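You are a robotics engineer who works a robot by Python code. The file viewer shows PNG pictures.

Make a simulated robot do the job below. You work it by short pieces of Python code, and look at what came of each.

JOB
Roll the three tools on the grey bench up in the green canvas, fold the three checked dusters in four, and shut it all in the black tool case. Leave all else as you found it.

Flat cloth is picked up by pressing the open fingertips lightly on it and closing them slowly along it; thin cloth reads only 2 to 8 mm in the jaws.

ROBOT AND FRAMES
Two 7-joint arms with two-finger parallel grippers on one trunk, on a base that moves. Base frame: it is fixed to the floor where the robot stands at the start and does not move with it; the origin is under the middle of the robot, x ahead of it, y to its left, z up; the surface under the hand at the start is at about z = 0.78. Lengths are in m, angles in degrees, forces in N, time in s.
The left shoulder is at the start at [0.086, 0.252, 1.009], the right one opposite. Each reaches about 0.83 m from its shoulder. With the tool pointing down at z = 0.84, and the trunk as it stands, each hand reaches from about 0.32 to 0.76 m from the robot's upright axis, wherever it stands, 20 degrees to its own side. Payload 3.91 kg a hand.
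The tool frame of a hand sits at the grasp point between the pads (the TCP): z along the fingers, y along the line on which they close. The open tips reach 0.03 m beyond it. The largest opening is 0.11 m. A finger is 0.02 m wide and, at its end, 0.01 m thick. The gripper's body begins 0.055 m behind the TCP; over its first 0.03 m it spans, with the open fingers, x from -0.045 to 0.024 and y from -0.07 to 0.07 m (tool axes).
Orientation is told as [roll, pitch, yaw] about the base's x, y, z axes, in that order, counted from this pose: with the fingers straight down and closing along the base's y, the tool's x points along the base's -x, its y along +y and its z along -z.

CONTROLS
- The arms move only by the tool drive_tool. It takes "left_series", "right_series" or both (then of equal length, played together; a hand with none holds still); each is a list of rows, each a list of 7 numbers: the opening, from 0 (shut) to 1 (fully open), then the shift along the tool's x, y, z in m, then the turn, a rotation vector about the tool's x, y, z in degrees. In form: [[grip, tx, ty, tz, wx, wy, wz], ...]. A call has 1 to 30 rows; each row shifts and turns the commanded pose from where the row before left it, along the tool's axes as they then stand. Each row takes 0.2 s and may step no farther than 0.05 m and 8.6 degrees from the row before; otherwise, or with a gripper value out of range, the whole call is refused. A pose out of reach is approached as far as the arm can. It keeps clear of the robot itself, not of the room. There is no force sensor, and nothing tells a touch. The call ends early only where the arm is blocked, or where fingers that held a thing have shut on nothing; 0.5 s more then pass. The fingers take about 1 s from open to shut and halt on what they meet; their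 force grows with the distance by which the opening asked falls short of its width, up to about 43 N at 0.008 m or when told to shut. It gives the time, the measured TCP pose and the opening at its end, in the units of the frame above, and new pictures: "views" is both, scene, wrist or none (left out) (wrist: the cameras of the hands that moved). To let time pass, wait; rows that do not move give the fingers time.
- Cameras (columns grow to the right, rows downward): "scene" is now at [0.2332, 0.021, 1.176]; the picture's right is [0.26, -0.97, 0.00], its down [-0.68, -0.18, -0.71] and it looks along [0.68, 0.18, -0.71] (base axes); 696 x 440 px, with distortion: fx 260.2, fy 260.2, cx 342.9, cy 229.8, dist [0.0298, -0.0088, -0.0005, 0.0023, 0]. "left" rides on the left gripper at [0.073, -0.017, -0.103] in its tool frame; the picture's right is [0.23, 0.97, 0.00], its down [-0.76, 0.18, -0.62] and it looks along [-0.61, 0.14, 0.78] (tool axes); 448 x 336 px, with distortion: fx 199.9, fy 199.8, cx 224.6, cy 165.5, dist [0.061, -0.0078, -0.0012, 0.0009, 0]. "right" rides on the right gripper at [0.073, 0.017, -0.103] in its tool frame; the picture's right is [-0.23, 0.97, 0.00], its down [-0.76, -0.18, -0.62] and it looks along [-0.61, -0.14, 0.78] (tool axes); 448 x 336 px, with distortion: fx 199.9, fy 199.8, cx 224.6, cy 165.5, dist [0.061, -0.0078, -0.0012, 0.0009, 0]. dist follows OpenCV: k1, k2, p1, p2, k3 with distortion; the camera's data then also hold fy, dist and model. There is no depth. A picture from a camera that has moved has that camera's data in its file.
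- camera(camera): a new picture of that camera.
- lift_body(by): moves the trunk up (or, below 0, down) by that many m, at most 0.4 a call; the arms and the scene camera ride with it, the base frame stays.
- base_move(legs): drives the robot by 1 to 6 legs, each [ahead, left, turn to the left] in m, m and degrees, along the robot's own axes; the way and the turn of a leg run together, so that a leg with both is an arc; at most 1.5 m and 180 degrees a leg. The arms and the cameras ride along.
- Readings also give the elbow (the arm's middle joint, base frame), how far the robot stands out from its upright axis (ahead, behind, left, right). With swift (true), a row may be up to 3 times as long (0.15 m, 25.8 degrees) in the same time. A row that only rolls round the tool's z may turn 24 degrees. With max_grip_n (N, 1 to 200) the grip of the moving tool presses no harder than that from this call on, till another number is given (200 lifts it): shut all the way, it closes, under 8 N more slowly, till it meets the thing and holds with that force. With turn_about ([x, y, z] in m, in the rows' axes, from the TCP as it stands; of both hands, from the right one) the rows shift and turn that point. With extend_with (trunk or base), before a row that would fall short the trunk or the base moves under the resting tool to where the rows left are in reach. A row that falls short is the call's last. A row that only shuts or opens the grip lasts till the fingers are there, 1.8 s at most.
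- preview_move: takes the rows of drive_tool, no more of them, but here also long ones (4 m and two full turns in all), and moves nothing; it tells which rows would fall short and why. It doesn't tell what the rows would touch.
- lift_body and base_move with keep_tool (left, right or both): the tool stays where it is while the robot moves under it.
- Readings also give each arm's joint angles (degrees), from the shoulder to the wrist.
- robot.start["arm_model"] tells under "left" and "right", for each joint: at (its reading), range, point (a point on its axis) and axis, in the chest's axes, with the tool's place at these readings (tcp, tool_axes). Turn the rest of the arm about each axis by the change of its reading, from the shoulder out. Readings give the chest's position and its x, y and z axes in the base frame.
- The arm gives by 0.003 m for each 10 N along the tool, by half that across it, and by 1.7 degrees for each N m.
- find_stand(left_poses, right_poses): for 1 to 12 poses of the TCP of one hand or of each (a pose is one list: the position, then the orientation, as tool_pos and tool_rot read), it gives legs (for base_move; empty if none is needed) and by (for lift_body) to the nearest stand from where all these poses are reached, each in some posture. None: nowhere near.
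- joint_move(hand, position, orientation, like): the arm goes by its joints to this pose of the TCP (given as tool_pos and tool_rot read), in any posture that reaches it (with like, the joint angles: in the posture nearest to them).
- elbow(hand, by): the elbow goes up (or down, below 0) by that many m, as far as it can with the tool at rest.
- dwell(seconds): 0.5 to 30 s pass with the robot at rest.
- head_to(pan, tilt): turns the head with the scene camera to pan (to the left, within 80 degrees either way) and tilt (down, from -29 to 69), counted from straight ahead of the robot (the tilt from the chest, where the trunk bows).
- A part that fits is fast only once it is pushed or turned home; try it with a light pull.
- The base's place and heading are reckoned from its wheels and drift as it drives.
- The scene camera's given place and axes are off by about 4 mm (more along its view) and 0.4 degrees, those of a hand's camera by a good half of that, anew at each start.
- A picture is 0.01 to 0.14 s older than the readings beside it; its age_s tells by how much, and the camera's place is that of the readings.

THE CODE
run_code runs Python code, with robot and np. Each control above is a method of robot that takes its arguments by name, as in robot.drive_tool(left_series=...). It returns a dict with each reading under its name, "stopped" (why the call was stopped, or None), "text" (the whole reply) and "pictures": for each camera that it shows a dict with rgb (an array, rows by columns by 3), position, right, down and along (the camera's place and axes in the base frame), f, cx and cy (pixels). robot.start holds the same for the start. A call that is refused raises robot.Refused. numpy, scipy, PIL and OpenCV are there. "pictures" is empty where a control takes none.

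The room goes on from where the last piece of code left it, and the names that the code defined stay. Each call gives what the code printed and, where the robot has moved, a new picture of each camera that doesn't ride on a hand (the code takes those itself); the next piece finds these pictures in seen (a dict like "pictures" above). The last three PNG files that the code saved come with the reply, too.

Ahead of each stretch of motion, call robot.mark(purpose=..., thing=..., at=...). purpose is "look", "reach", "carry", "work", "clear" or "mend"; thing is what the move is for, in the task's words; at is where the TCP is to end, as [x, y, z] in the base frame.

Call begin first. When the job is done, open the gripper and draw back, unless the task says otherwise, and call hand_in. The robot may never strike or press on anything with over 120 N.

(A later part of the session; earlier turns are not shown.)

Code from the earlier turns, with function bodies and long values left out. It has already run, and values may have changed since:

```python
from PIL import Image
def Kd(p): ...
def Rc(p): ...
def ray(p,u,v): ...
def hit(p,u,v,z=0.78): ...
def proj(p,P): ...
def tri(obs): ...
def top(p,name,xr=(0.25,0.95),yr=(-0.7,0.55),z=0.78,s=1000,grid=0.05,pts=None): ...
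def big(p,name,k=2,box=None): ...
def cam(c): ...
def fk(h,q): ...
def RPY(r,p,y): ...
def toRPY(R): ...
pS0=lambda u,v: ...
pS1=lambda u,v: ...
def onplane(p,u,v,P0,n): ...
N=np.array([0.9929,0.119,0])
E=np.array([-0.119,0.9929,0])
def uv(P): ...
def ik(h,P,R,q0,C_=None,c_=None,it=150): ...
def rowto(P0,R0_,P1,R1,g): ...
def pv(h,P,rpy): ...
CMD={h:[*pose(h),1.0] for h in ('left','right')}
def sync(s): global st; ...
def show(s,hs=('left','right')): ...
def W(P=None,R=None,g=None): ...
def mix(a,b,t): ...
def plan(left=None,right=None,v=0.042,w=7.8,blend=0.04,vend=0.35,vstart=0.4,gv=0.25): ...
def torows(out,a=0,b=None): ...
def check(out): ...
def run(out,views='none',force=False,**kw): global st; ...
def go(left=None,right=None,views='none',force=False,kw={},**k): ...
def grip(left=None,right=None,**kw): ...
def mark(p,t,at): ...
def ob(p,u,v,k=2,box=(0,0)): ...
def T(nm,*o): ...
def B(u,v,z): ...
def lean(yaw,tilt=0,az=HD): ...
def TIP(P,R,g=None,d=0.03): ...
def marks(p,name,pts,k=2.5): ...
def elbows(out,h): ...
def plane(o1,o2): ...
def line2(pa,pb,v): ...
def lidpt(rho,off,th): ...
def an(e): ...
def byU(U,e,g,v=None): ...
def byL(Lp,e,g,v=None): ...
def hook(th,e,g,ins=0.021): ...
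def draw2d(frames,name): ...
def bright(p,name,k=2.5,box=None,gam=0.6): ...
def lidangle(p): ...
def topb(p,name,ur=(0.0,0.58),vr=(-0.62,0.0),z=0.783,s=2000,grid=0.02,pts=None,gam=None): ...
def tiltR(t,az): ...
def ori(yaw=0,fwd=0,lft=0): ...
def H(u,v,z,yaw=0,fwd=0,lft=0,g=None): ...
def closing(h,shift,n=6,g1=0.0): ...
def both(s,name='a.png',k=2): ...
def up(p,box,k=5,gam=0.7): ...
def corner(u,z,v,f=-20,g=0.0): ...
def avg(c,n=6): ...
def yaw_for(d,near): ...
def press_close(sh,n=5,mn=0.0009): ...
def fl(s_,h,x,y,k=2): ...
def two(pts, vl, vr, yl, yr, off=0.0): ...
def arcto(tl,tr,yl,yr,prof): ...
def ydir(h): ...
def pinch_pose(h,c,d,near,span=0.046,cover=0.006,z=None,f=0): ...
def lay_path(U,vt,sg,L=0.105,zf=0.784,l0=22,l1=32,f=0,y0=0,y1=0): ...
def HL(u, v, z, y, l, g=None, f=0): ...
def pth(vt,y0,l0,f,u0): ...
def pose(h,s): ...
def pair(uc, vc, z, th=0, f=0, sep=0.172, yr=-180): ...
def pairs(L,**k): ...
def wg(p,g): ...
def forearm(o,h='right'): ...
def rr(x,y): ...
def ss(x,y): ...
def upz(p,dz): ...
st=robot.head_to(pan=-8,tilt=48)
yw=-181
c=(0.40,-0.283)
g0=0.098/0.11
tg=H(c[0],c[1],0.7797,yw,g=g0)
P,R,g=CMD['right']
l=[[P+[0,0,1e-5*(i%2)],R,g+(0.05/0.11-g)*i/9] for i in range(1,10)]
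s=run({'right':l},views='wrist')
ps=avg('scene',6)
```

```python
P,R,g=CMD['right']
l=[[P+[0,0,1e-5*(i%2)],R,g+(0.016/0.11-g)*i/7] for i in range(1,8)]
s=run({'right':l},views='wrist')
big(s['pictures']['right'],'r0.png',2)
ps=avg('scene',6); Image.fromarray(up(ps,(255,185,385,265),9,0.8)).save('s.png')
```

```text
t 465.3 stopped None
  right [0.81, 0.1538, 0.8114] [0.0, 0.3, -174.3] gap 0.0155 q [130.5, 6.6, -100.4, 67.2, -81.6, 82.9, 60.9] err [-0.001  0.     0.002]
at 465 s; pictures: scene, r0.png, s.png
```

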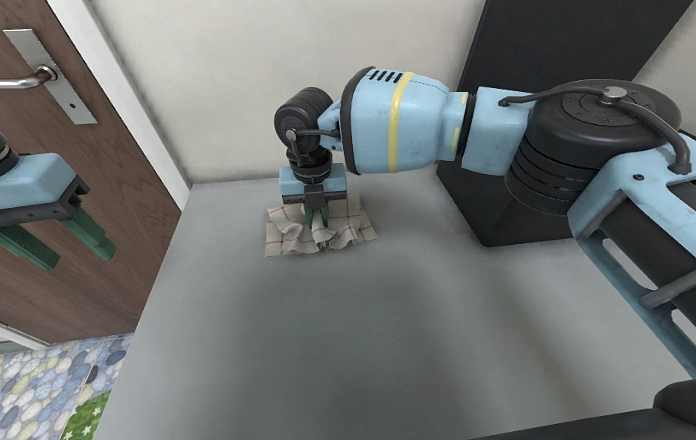

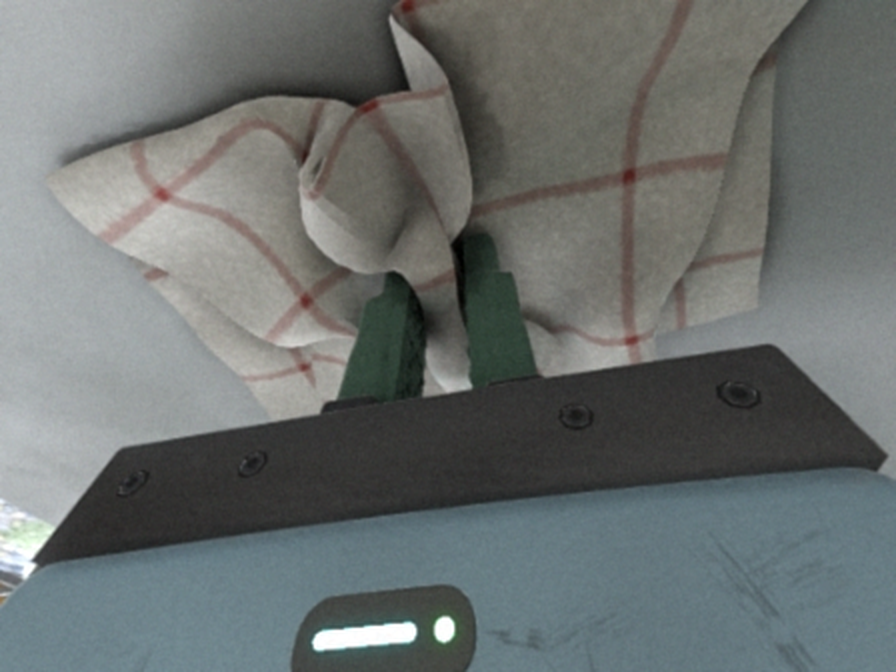

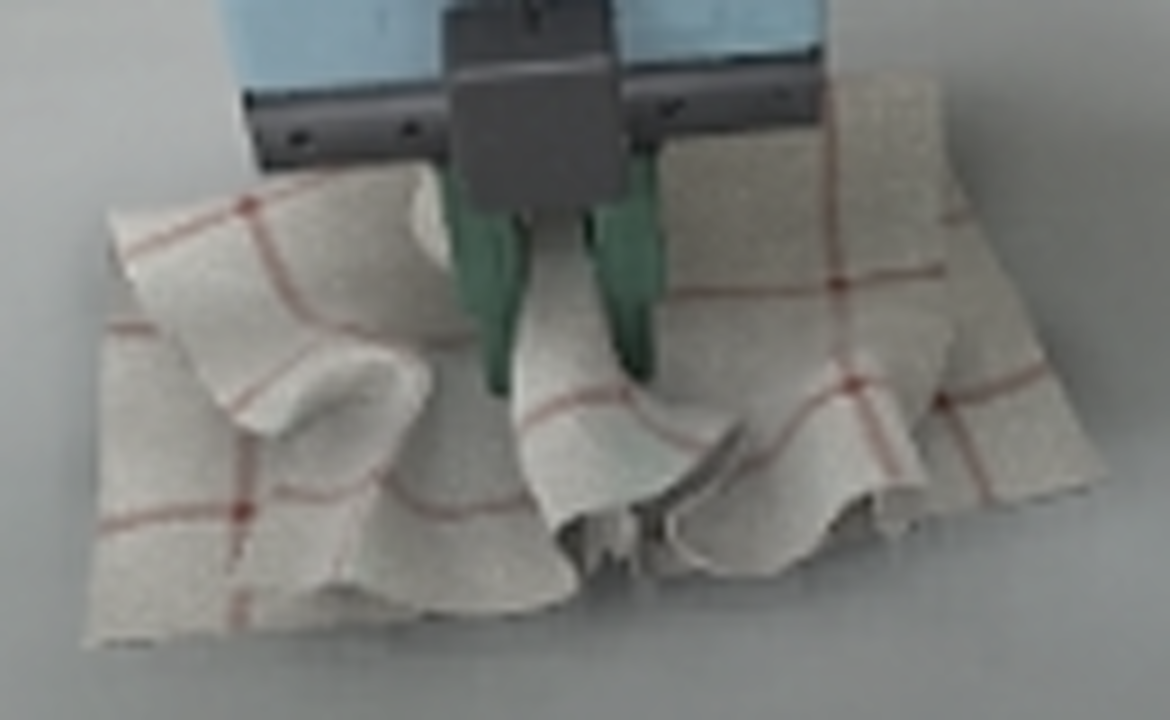

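```python
pr=avg('right',4); ps=avg('scene',4); pl=avg('left',4)
bright(pr,'a.png',2.2,gam=0.8); bright(ps,'b.png',3,box=(200,60,560,340),gam=0.8); bright(pl,'c.png',2.2,gam=0.8)
print(st['right_tool_pos'],st['right_opening'] if 'right_opening' in st else [k for k in st])
```

```text
[0.81, 0.1538, 0.8114] ['stopped', 'text', 'time', 'left_tool_pos', 'left_tool_rot', 'left_finger_gap', 'left_joint angles', 'left_elbow', 'right_tool_pos', 'right_tool_rot', 'right_finger_gap', 'right_joint angles', 'right_elbow', "right joints allow a turn about the tool's z of", 'trunk travel left (down, up)', 'robot x, y, heading', 'stands out', 'chest position', 'chest axes', 'head pan, tilt', 'pictures']
at 465 s; pictures: a.png, b.png, c.png
```

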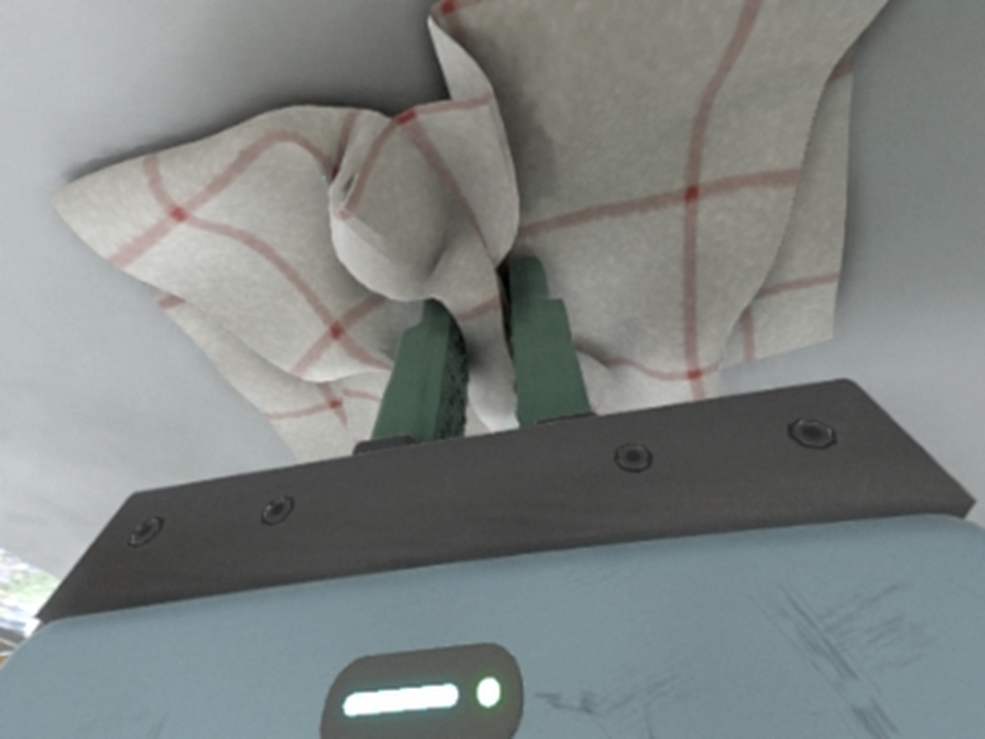

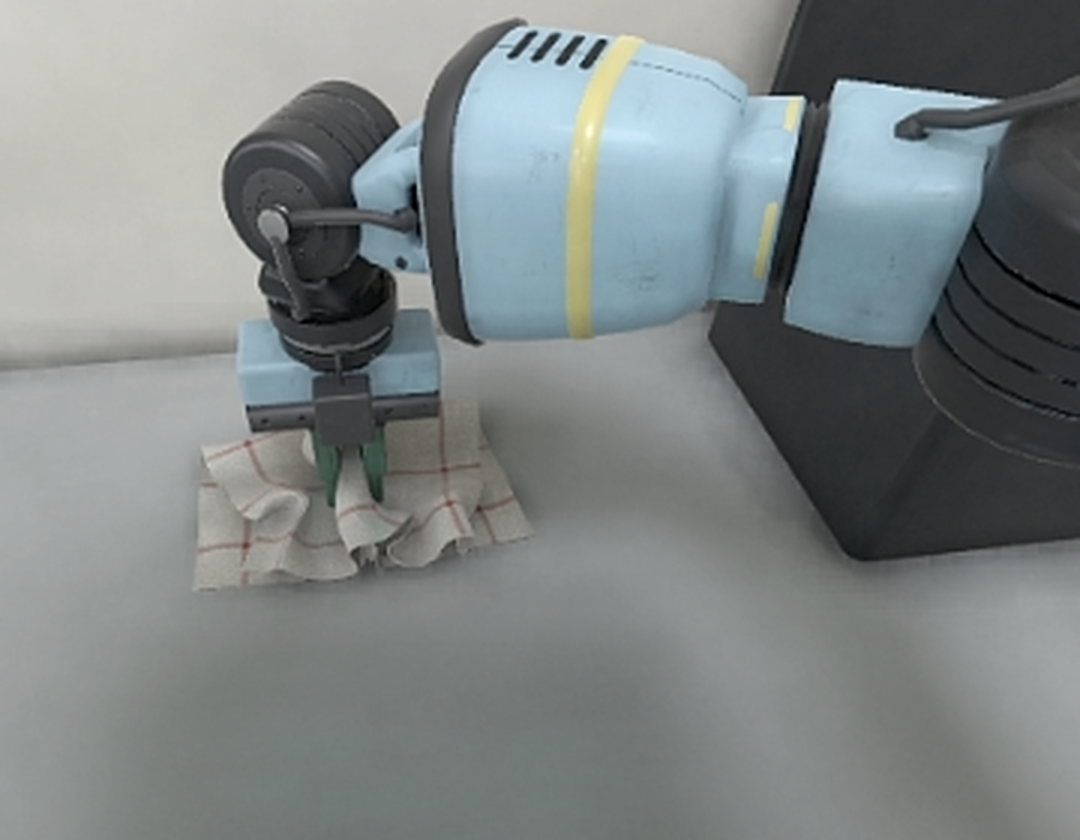

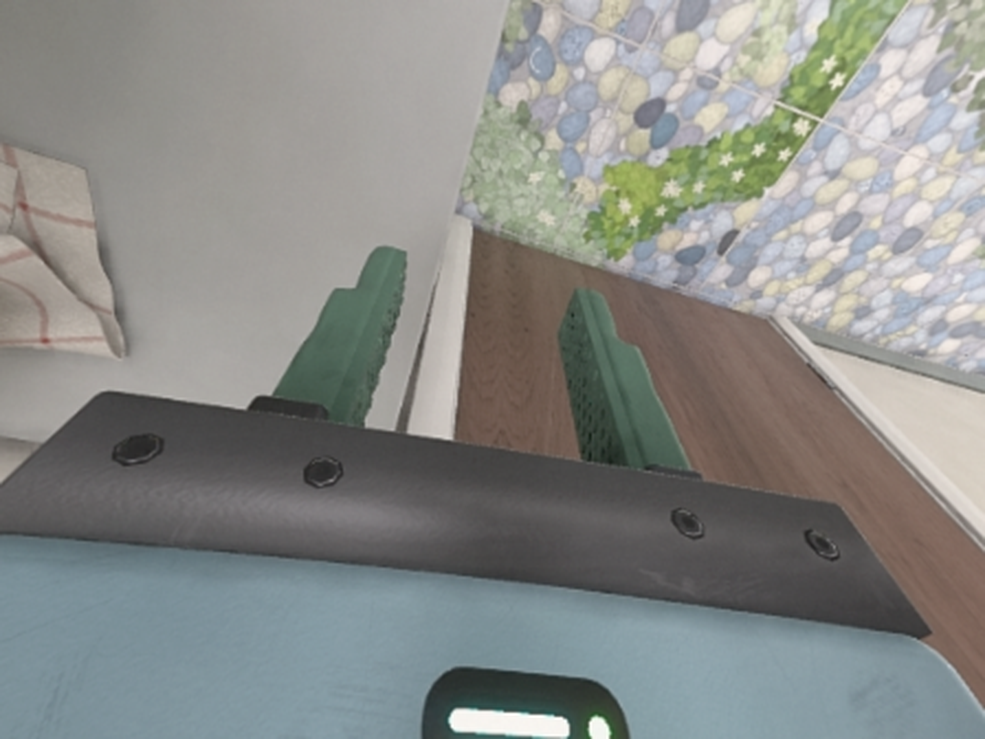

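```python
P,R,g=CMD['right']; P=P+[0,0,0.003]
mark('reach','white checked duster',P)
s=run({'right':[[P,R,g],[P,R,0]]+[[P,R,0]]*3},views='wrist',max_grip_n=10)
print(s['right_finger_gap'])
pr=avg('right',4); ps=avg('scene',4)
bright(pr,'a.png',2.2,gam=0.8); bright(ps,'b.png',6,box=(250,170,400,270),gam=0.8)
```

```text
t 467.4 stopped None
  right [0.81, 0.153, 0.8123] [-0.1, 0.0, -174.3] gap 0.0043 q [130.5, 6.7, -100.3, 67.2, -81.3, 83.1, 60.7] err [-0.001 -0.001 -0.   ]
0.0043
at 467 s; pictures: scene, a.png, b.png
```

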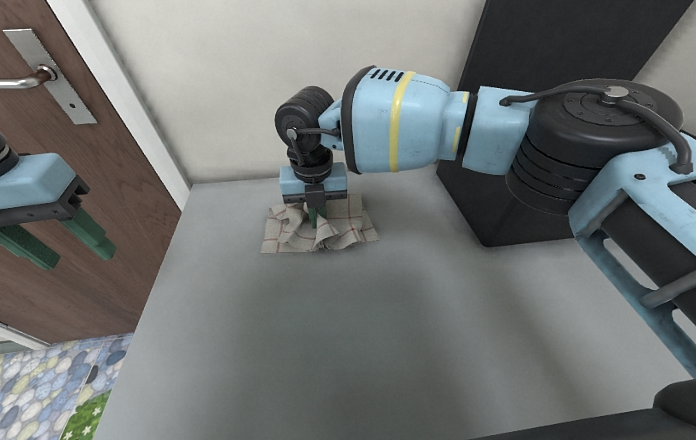

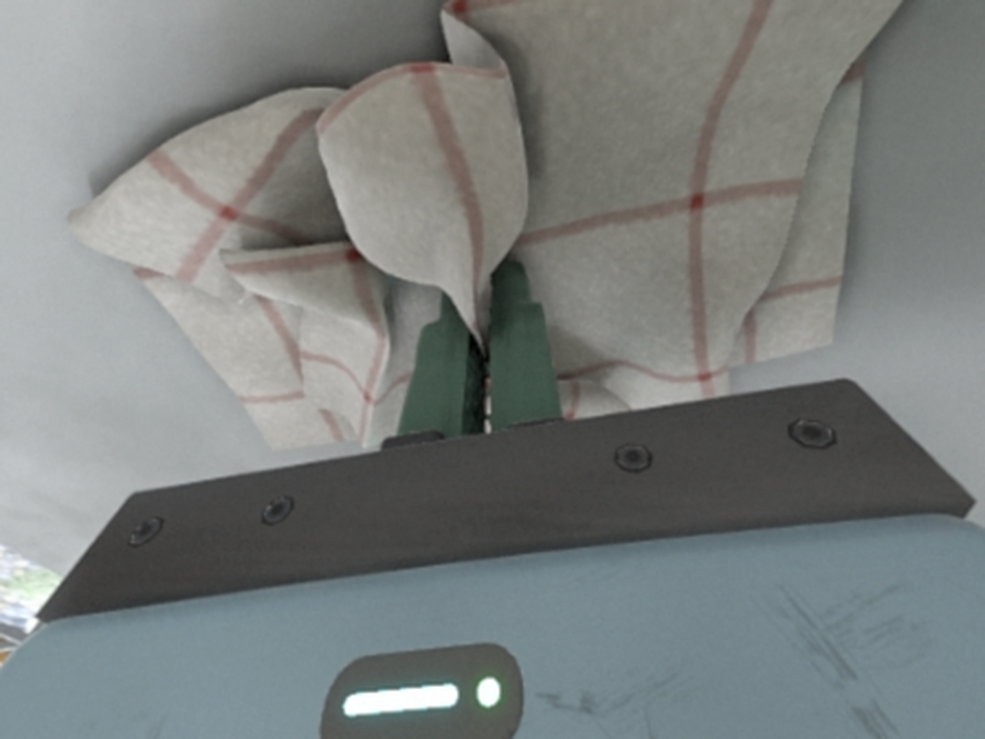

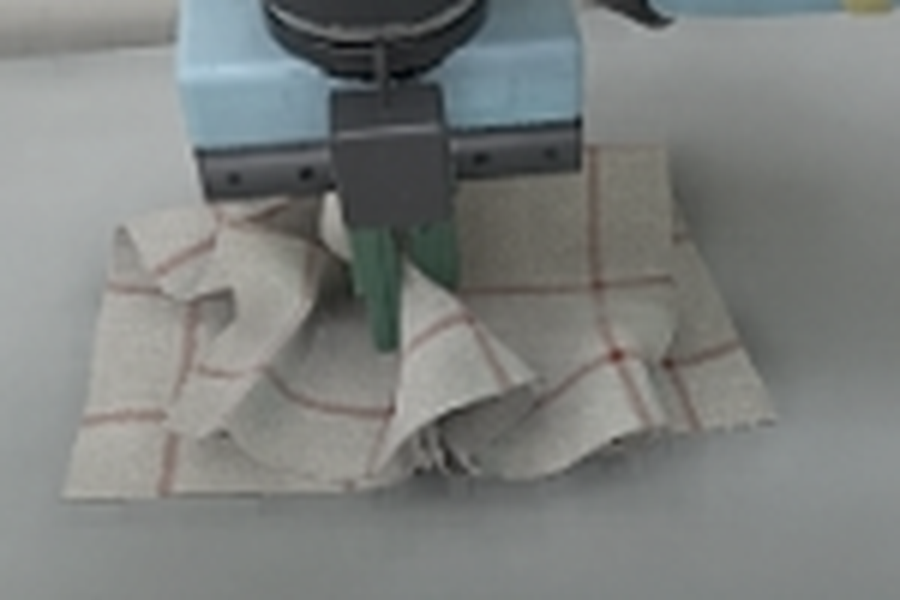

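```python
t=H(c[0],c[1],0.85,yw,g=0)
mark('carry','white checked duster',t[0])
s=go(right=[t],v=0.012,views='wrist',kw=dict(max_grip_n=8))
pr=avg('right',4); ps=avg('scene',4)
bright(pr,'a.png',2.2,gam=0.8); bright(ps,'b.png',6,box=(240,150,400,270),gam=0.8)
```

```text
t 469.3 stopped None
  right [0.8104, 0.1535, 0.8797] [-0.1, -0.1, -174.2] gap 0.0043 q [135.9, 6.4, -96.8, 65.7, -77.9, 89.3, 59.7] err [-0. -0. -0.]
at 469 s; pictures: scene, a.png, b.png
```

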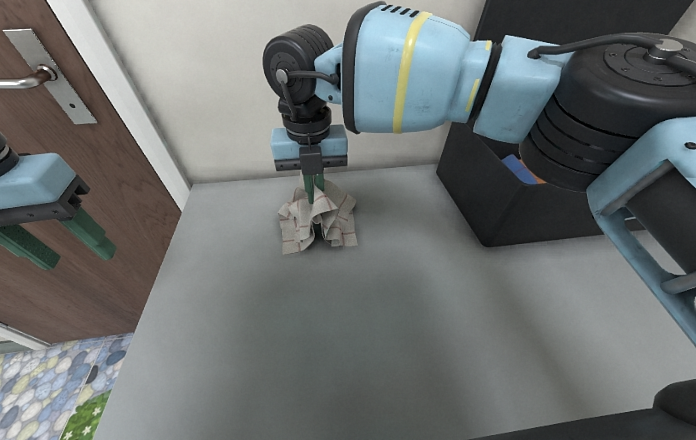

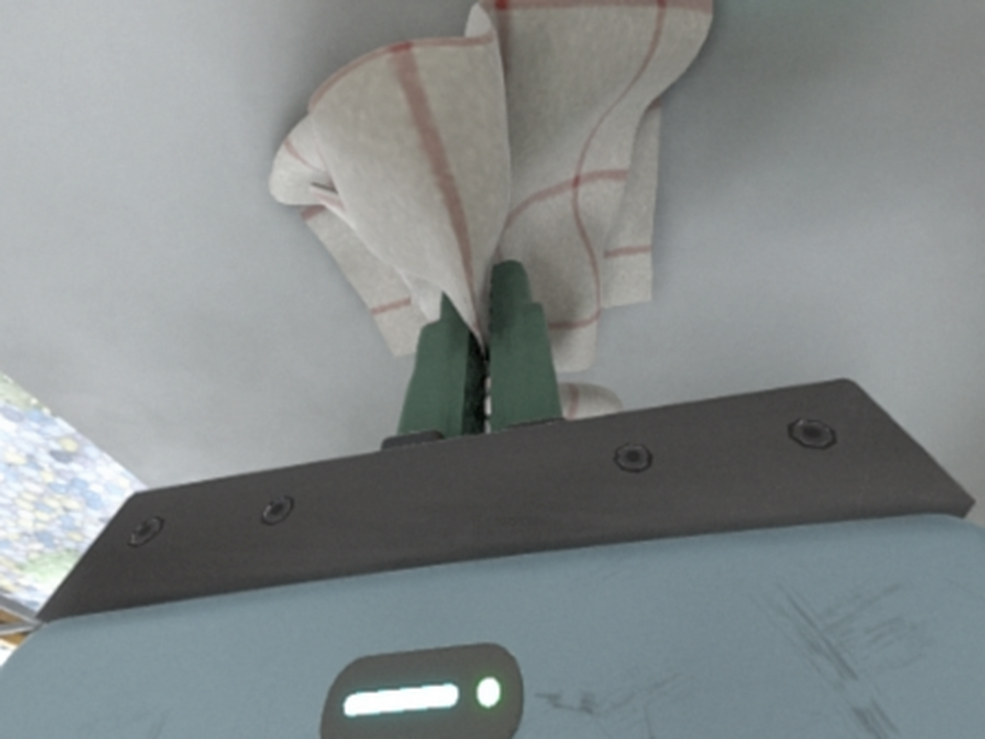

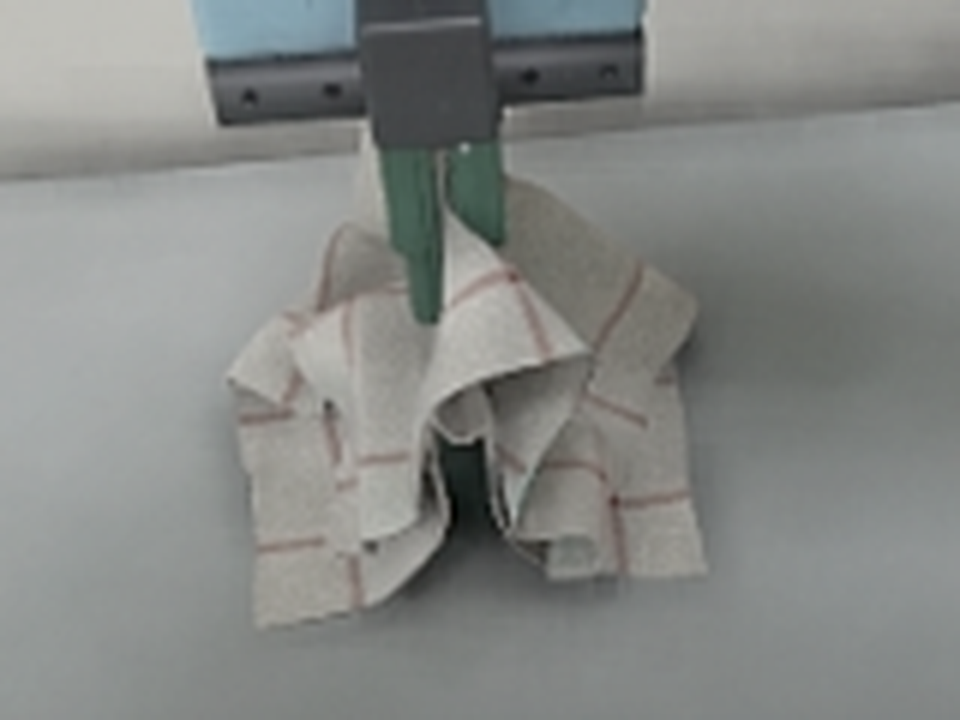

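```python
t=H(c[0],c[1]-0.005,0.935,yw,g=0)
mark('carry','white checked duster',t[0])
s=go(right=[t],v=0.014,views='wrist',kw=dict(max_grip_n=8))
pr=avg('right',4); ps=avg('scene',4); pl=avg('left',4)
bright(pr,'a.png',2.2,gam=0.8); bright(ps,'b.png',6,box=(240,110,400,260),gam=0.8); bright(pl,'c.png',2.2,gam=0.8)
```

```text
t 471.4 stopped None
  right [0.8107, 0.1486, 0.9648] [-0.2, -0.2, -174.2] gap 0.0043 q [142.6, 5.2, -92.9, 60.3, -74.1, 97.4, 56.9] err [-0.001 -0.    -0.   ]
at 472 s; pictures: scene, a.png, b.png, c.png
```

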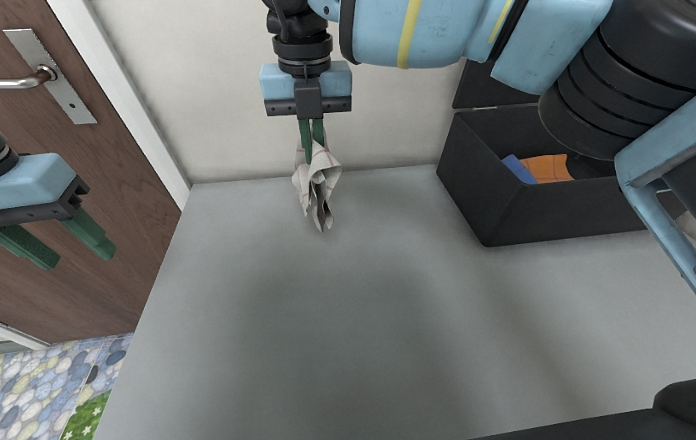

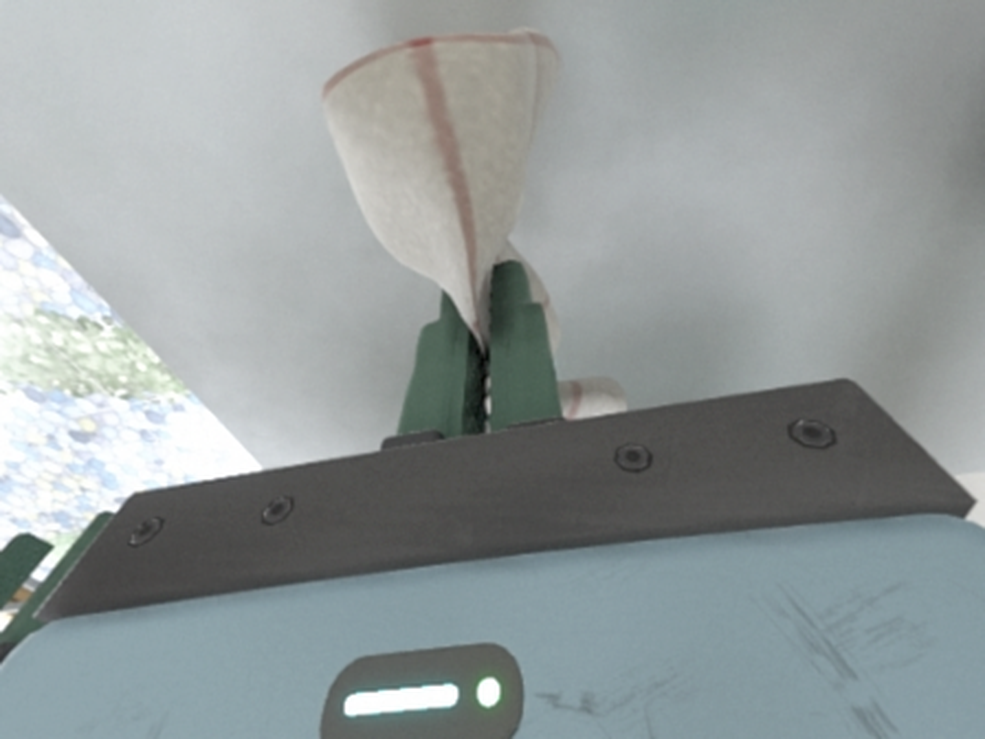

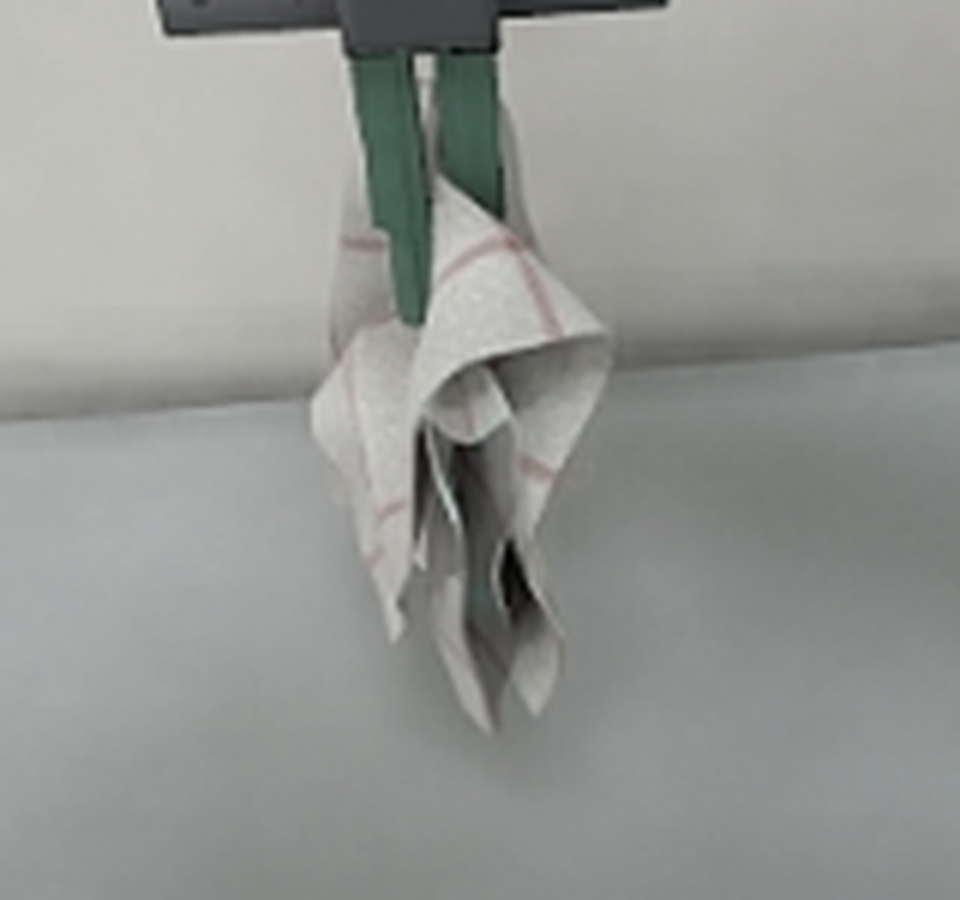

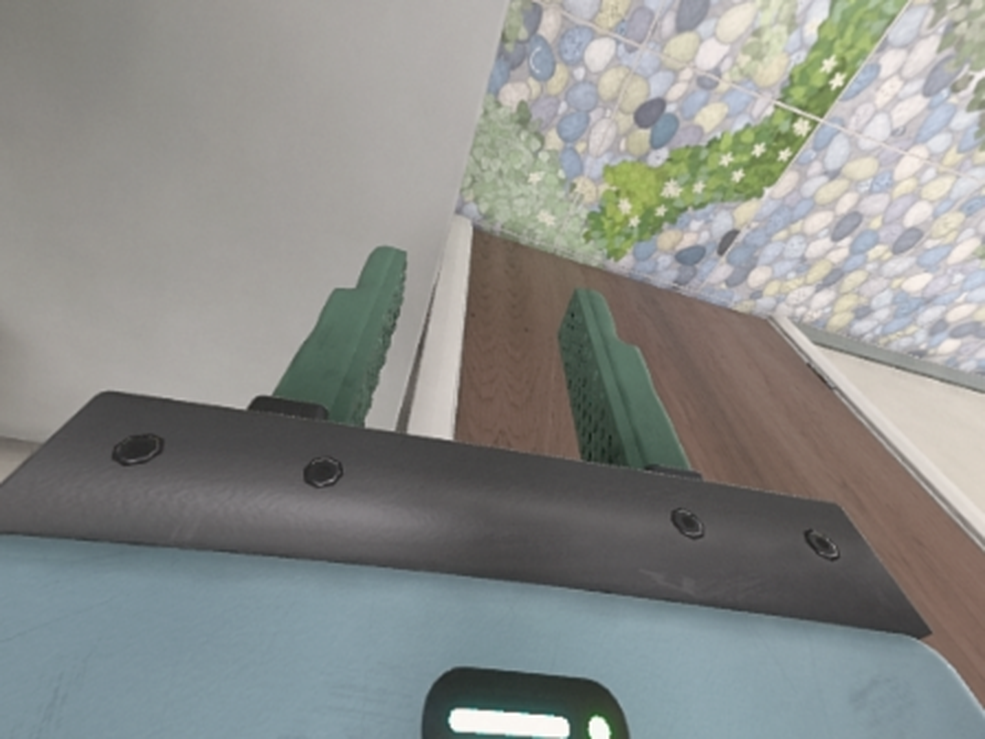

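```python
def pathW(y2,f=6):
    return [HL(0.40,-0.36,1.04,-181,0,0,0),HL(0.395,-0.52,1.10,-181,-4,0,3),HL(0.40,-0.72,1.095,y2,-12,0,f),HL(0.41,-0.87,1.03,y2,-20,0,f),HL(0.42,-0.903,0.96,y2,-24,0,f)]
def layW(y2,f=6):
    return [HL(0.423,-0.895,0.925,y2,-26,0,f),HL(0.427,-0.868,0.888,y2,-28,0,f),HL(0.43,-0.825,0.843,y2,-31,0,f),HL(0.432,-0.792,0.815,y2,-33,0,f)]
for y2 in (-181,):
    pw=pathW(y2)+layW(y2)
    for p in pw: print(uv(p[0]).round(3),(p[1][:,2]@N).round(2),(p[1][:,2]@E).round(2),(p[1][:,0]@N).round(2))
    o=plan(right=pw,v=0.03)
    print(check(o)); print(forearm(o).round(3)[::2])
```

```text
[ 0.4  -0.36  1.07] 0.0 0.0 1.0
[ 0.397 -0.518  1.13 ] -0.05 -0.07 1.0
[ 0.403 -0.714  1.124] -0.11 -0.21 0.99
[ 0.413 -0.86   1.058] -0.1 -0.34 0.99
[ 0.423 -0.891  0.987] -0.1 -0.41 0.99
[ 0.426 -0.882  0.952] -0.1 -0.44 0.99
[ 0.43  -0.854  0.914] -0.1 -0.47 0.99
[ 0.433 -0.81   0.869] -0.1 -0.51 0.99
[ 0.435 -0.776  0.84 ] -0.1 -0.54 0.99
right hand would fall short: row 11, 12 (row 11: the arm is stretched; short by 0.019 m and 1.0 degrees; another posture of the arm reaches the last pose; with extend_with the robot looks for a place from which the rows are in reach)
[[  0.203  -0.53    1.115   0.4    -0.298   1.17   -0.416   1.142  56.131   0.   ]
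 [  0.194  -0.546   1.136   0.4    -0.331   1.217  -0.435   1.178  52.859   0.   ]
 [  0.184  -0.563   1.155   0.401  -0.369   1.26   -0.459   1.211  48.393   0.   ]
 [  0.174  -0.589   1.165   0.403  -0.419   1.284  -0.496   1.231  43.221   0.   ]
 [  0.154  -0.608   1.19    0.405  -0.47    1.305  -0.528   1.257  34.713   0.   ]
 [  0.138  -0.62    1.206   0.408  -0.521   1.317  -0.561   1.273  24.816   0.   ]
 [  0.13   -0.634   1.209   0.413  -0.573   1.316  -0.597   1.273  15.569   0.   ]
 [  0.129  -0.642   1.206   0.418  -0.624   1.312  -0.631   1.269   5.433   0.   ]
 [  0.136  -0.646   1.194   0.423  -0.674   1.305  -0.662   1.257  -5.325   0.   ]
 [  0.144  -0.656   1.175   0.427  -0.72    1.282  -0.691   1.234 -13.283   0.   ]
 [  0.169  -0.649   1.136   0.429  -0.764   1.254  -0.707   1.196 -25.552   0.001]
 [  0.17   -0.666   1.115   0.431  -0.797   1.212  -0.731   1.163 -27.493   0.004]
 [  0.175  -0.672   1.085   0.443  -0.81    1.155  -0.736   1.118 -26.328   0.   ]
 [  0.148  -0.706   1.108   0.448  -0.779   1.097  -0.743   1.103  -7.613   0.   ]
 [  0.148  -0.706   1.106   0.451  -0.731   1.049  -0.719   1.078   4.63    0.   ]
 [  0.158  -0.696   1.099   0.453  -0.686   1.009  -0.691   1.056  13.905   0.   ]]
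at 472 s; pictures: scene
```

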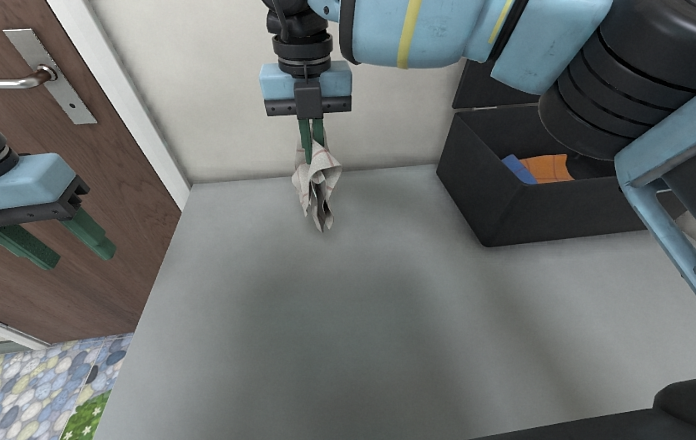

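```python
def pathW(y2,f=-8):
    return [HL(0.40,-0.36,1.04,-181,0,0,-2),HL(0.40,-0.52,1.10,-181,-4,0,-5),HL(0.41,-0.72,1.095,y2,-12,0,f),HL(0.42,-0.87,1.03,y2,-20,0,f),HL(0.428,-0.903,0.96,y2,-24,0,f)]
def layW(y2,f=-8):
    return [HL(0.431,-0.895,0.925,y2,-26,0,f),HL(0.434,-0.868,0.888,y2,-28,0,f),HL(0.437,-0.825,0.843,y2,-31,0,f),HL(0.438,-0.792,0.815,y2,-33,0,f)]
pw=pathW(-181)+layW(-181)
for P,R,g in pw:
    pts=[P+R@np.array(x) for x in ([0.093,0.017,-0.103],[0.093,0.017,-0.13],[-0.06,0,-0.06],[0,0.07,-0.06],[0,-0.07,-0.06],[0,0,-0.2])]
    print(' '.join(str(uv(p).round(3)) for p in pts))
o=plan(right=pw,v=0.03)
print(check(o)); print(forearm(o).round(3)[::2])
```

```text
[ 0.488 -0.379  1.176] [ 0.487 -0.379  1.203] [ 0.337 -0.359  1.128] [ 0.396 -0.43   1.13 ] [ 0.398 -0.29   1.13 ] [ 0.392 -0.36   1.27 ]
[ 0.481 -0.529  1.241] [ 0.479 -0.527  1.268] [ 0.333 -0.513  1.184] [ 0.391 -0.583  1.194] [ 0.394 -0.444  1.185] [ 0.38  -0.504  1.329]
[ 0.484 -0.71   1.24 ] [ 0.48  -0.705  1.266] [ 0.339 -0.7    1.174] [ 0.395 -0.77   1.197] [ 0.401 -0.633  1.168] [ 0.38  -0.672  1.318]
[ 0.494 -0.842  1.172] [ 0.491 -0.833  1.198] [ 0.349 -0.838  1.105] [ 0.404 -0.905  1.137] [ 0.413 -0.773  1.09 ] [ 0.391 -0.791  1.244]
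[ 0.503 -0.866  1.1  ] [ 0.5   -0.855  1.125] [ 0.358 -0.865  1.033] [ 0.412 -0.93   1.07 ] [ 0.422 -0.802  1.013] [ 0.4   -0.809  1.168]
[ 0.506 -0.853  1.064] [ 0.503 -0.841  1.088] [ 0.361 -0.854  0.997] [ 0.415 -0.918  1.035] [ 0.426 -0.793  0.975] [ 0.404 -0.794  1.13 ]
[ 0.509 -0.822  1.025] [ 0.506 -0.809  1.049] [ 0.364 -0.825  0.958] [ 0.418 -0.887  0.999] [ 0.429 -0.764  0.934] [ 0.408 -0.76   1.089]
[ 0.513 -0.772  0.978] [ 0.51  -0.758  1.   ] [ 0.368 -0.777  0.911] [ 0.421 -0.838  0.955] [ 0.433 -0.719  0.884] [ 0.412 -0.706  1.038]
[ 0.514 -0.735  0.948] [ 0.511 -0.72   0.97 ] [ 0.369 -0.742  0.881] [ 0.422 -0.801  0.927] [ 0.435 -0.684  0.852] [ 0.413 -0.666  1.006]
every row is in reach
[[ 0.203 -0.53   1.115  0.399 -0.298  1.17  -0.415  1.142 56.331  0.   ]
 [ 0.194 -0.55   1.137  0.395 -0.331  1.217 -0.434  1.179 53.677  0.   ]
 [ 0.182 -0.571  1.157  0.392 -0.369  1.26  -0.457  1.215 49.94   0.   ]
 [ 0.17  -0.603  1.166  0.388 -0.419  1.284 -0.493  1.236 45.773  0.   ]
 [ 0.157 -0.632  1.173  0.384 -0.469  1.305 -0.529  1.256 40.318  0.   ]
 [ 0.141 -0.657  1.179  0.381 -0.521  1.317 -0.567  1.27  33.543  0.   ]
 [ 0.128 -0.682  1.176  0.381 -0.572  1.315 -0.607  1.27  26.74   0.   ]
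 [ 0.118 -0.702  1.171  0.381 -0.623  1.312 -0.647  1.268 19.138  0.   ]
 [ 0.11  -0.717  1.165  0.382 -0.673  1.304 -0.687  1.262 11.154  0.   ]
 [ 0.105 -0.732  1.153  0.385 -0.719  1.281 -0.723  1.242  4.623  0.   ]
 [ 0.104 -0.741  1.139  0.39  -0.764  1.254 -0.757  1.218 -1.815  0.   ]
 [ 0.104 -0.75   1.121  0.395 -0.798  1.213 -0.783  1.183 -5.4    0.   ]
 [ 0.102 -0.763  1.097  0.402 -0.809  1.154 -0.793  1.135 -2.56   0.   ]
 [ 0.099 -0.771  1.078  0.407 -0.778  1.097 -0.776  1.09   7.346  0.   ]
 [ 0.105 -0.769  1.066  0.411 -0.731  1.048 -0.745  1.055 18.103  0.   ]
 [ 0.118 -0.759  1.056  0.414 -0.685  1.008 -0.714  1.027 27.162  0.   ]]
at 472 s; pictures: scene
```

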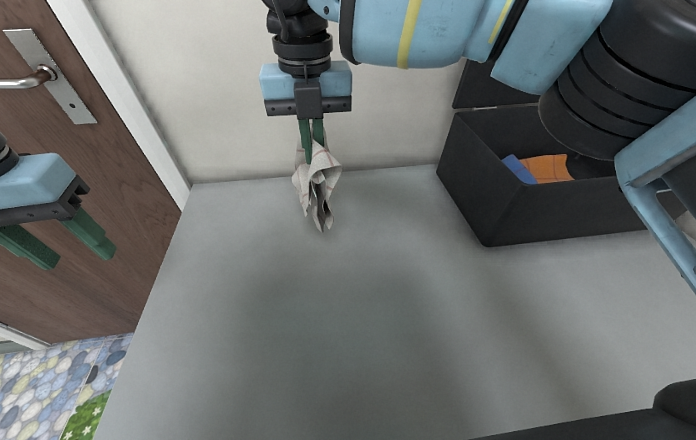

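```python
pw=pathW(-181)
mark('carry','white checked duster',pw[-1][0])
s=robot.head_to(pan=-35,tilt=44); st=s
s=go(right=pw[:4]+[HL(0.427,-0.90,0.975,-181,-23,0,-8)],v=0.028,views='wrist',kw=dict(max_grip_n=8))
pr=avg('right',4); ps=avg('scene',4)
bright(pr,'a.png',2.2,gam=0.6); bright(ps,'b.png',3,box=(230,40,560,320),gam=0.6)
```

```text
t 479.6 stopped None
  right [0.9053, -0.4452, 1.0021] [23.3, 8.0, -174.1] gap 0.0043 q [150.8, 49.7, -108.2, 46.3, -102.1, 92.5, -5.3] err [-0.001 -0.001 -0.   ]
at 480 s; pictures: scene, a.png, b.png
```

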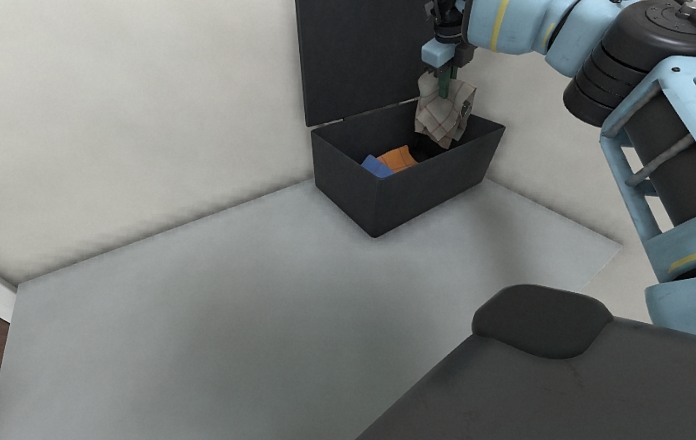

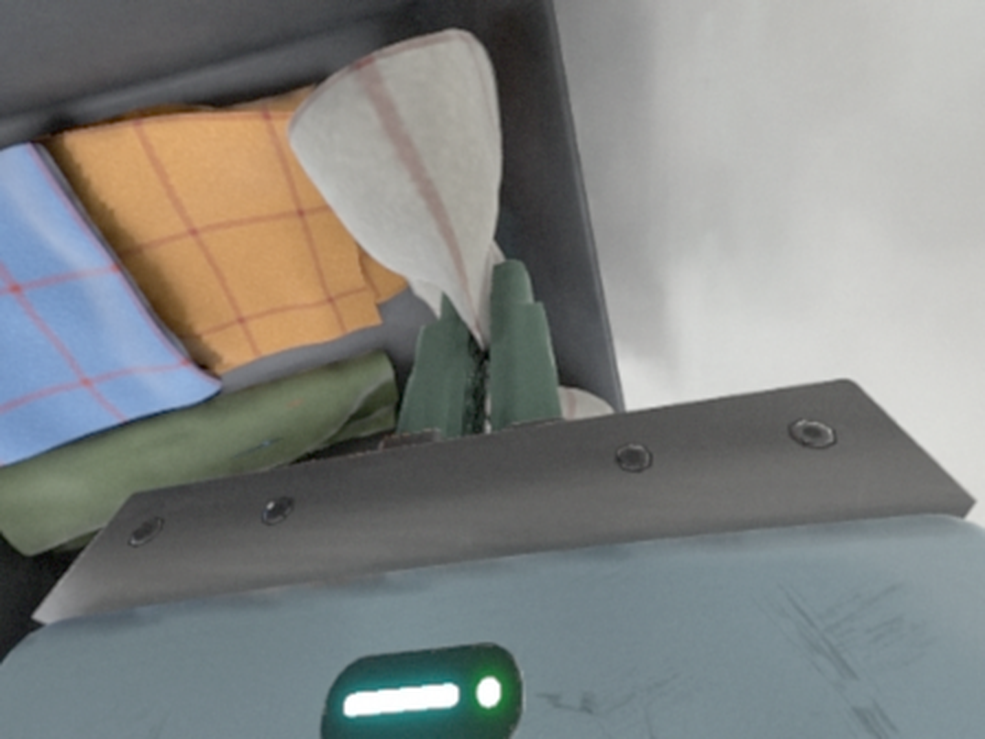

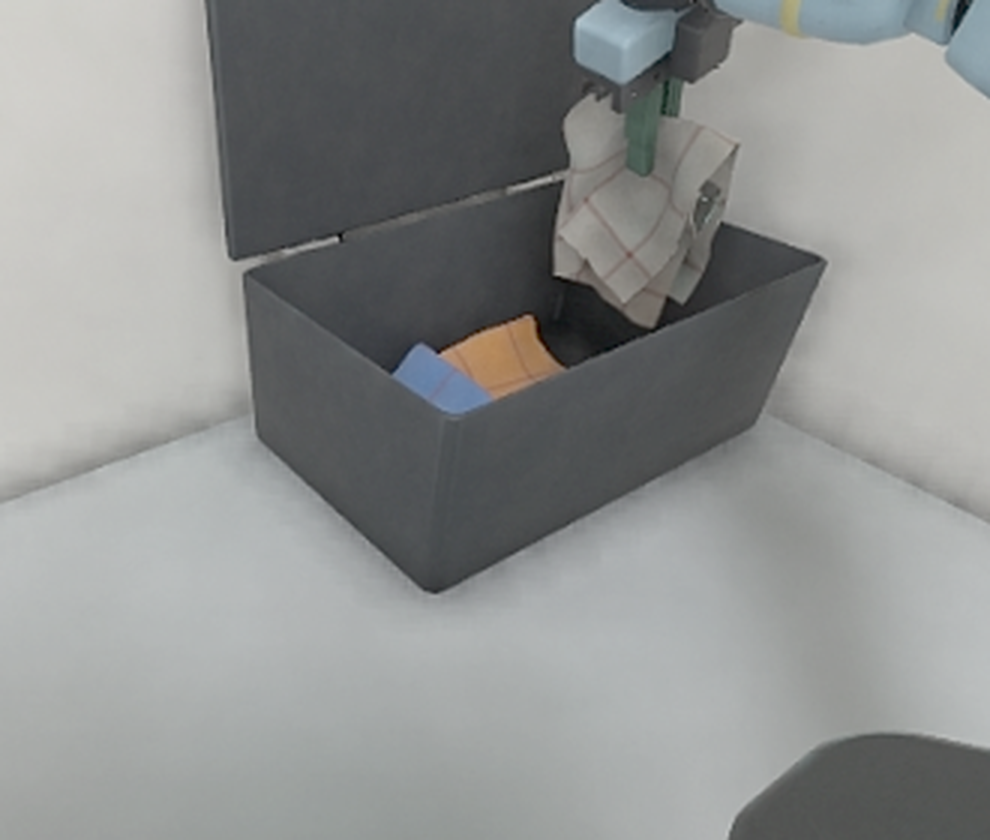

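```python
bright(ps,'b.png',10,box=(400,60,490,160),gam=0.6)
def onv(p,px,v):
    a=uv(hit(p,px,0.8)); o_=uv(np.array(p['position'])); t=(v-o_[1])/(a[1]-o_[1]); return o_+t*(a-o_)
```

```text
at 480 s; pictures: b.png
```

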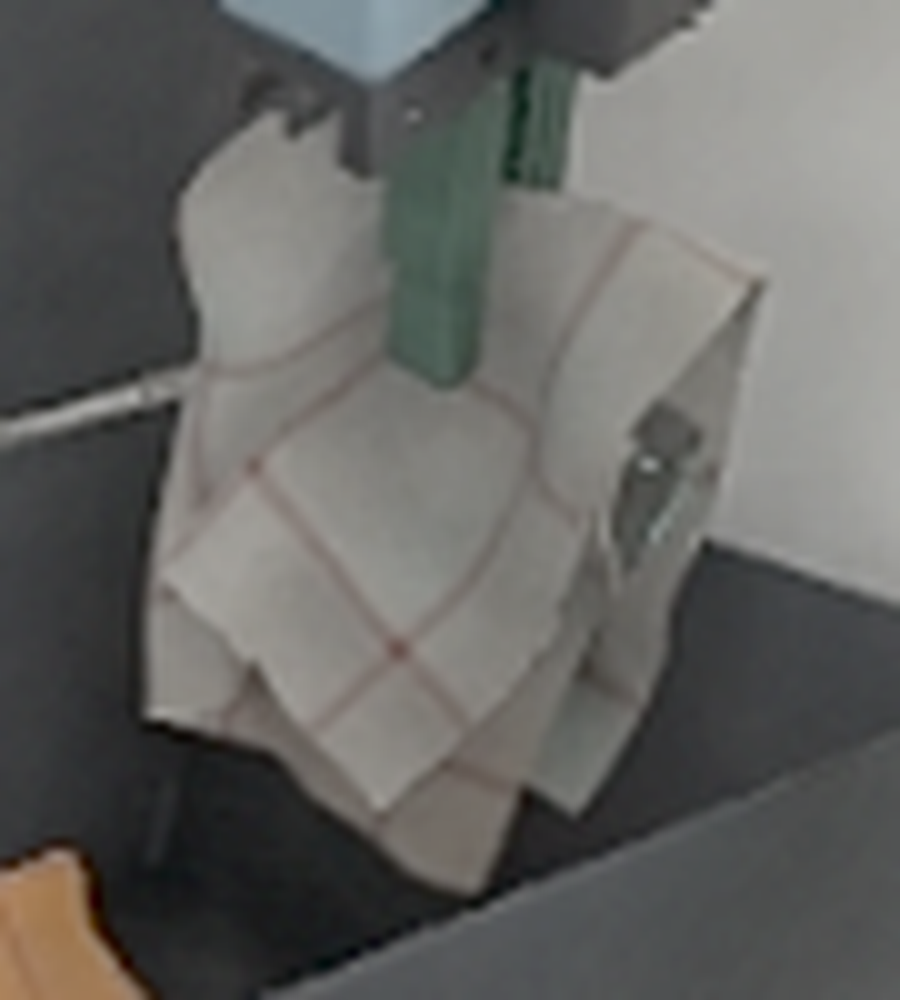

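```python
for name,px,v in [('tip',(440,385),-0.893),('top-left corner',(385,808),-0.895),('low-left',(480,893),-0.905),('right',(578,815),-0.92),('far',(145,715),-0.905),('far2',(165,578),-0.89),('near crease',(765,280),-0.93),('far crease',(280,115),-0.89)]:
    q=ob(ps,*px,10,(400,60)); print(name,uv(onplane(*q,B(0,v,0),E)).round(3))
```

```text
tip [ 0.431 -0.893  0.968]
top-left corner [ 0.417 -0.895  0.87 ]
low-left [ 0.389 -0.905  0.855]
right [ 0.378 -0.92   0.876]
far [ 0.509 -0.905  0.86 ]
far2 [ 0.499 -0.89   0.904]
near crease [ 0.381 -0.93   0.996]
far crease [ 0.492 -0.89   1.013]
at 480 s; pictures: none, as the robot has not moved
```

```python
lw=[HL(0.431,-0.905,0.935,-181,-25,0,-8),HL(0.435,-0.895,0.905,-181,-27,0,-8),HL(0.438,-0.863,0.868,-181,-29,0,-8),HL(0.44,-0.822,0.833,-181,-31,0,-8),HL(0.44,-0.79,0.813,-181,-33,0,-8)]
o=plan(right=lw,v=0.016,blend=0.02); print(forearm(o)[:,7].round(3))
mark('carry','white checked duster',lw[-1][0])
s=run(o,views='wrist',max_grip_n=8)
pr=avg('right',4); ps=avg('scene',4)
bright(pr,'a.png',2.2,gam=0.6); bright(ps,'b.png',4,box=(280,40,520,250),gam=0.6)
```

```text
[1.143 1.131 1.117 1.105 1.093 1.082 1.073 1.064 1.055 1.047 1.04  1.032 1.026 1.02  1.017]
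t 483.8 stopped None
  right [0.9048, -0.3299, 0.838] [33.0, 7.8, -174.1] gap 0.0043 q [137.5, 48.7, -113.6, 73.1, -111.1, 86.6, 29.1] err [-0.001 -0.001  0.   ]
at 484 s; pictures: scene, a.png, b.png
```

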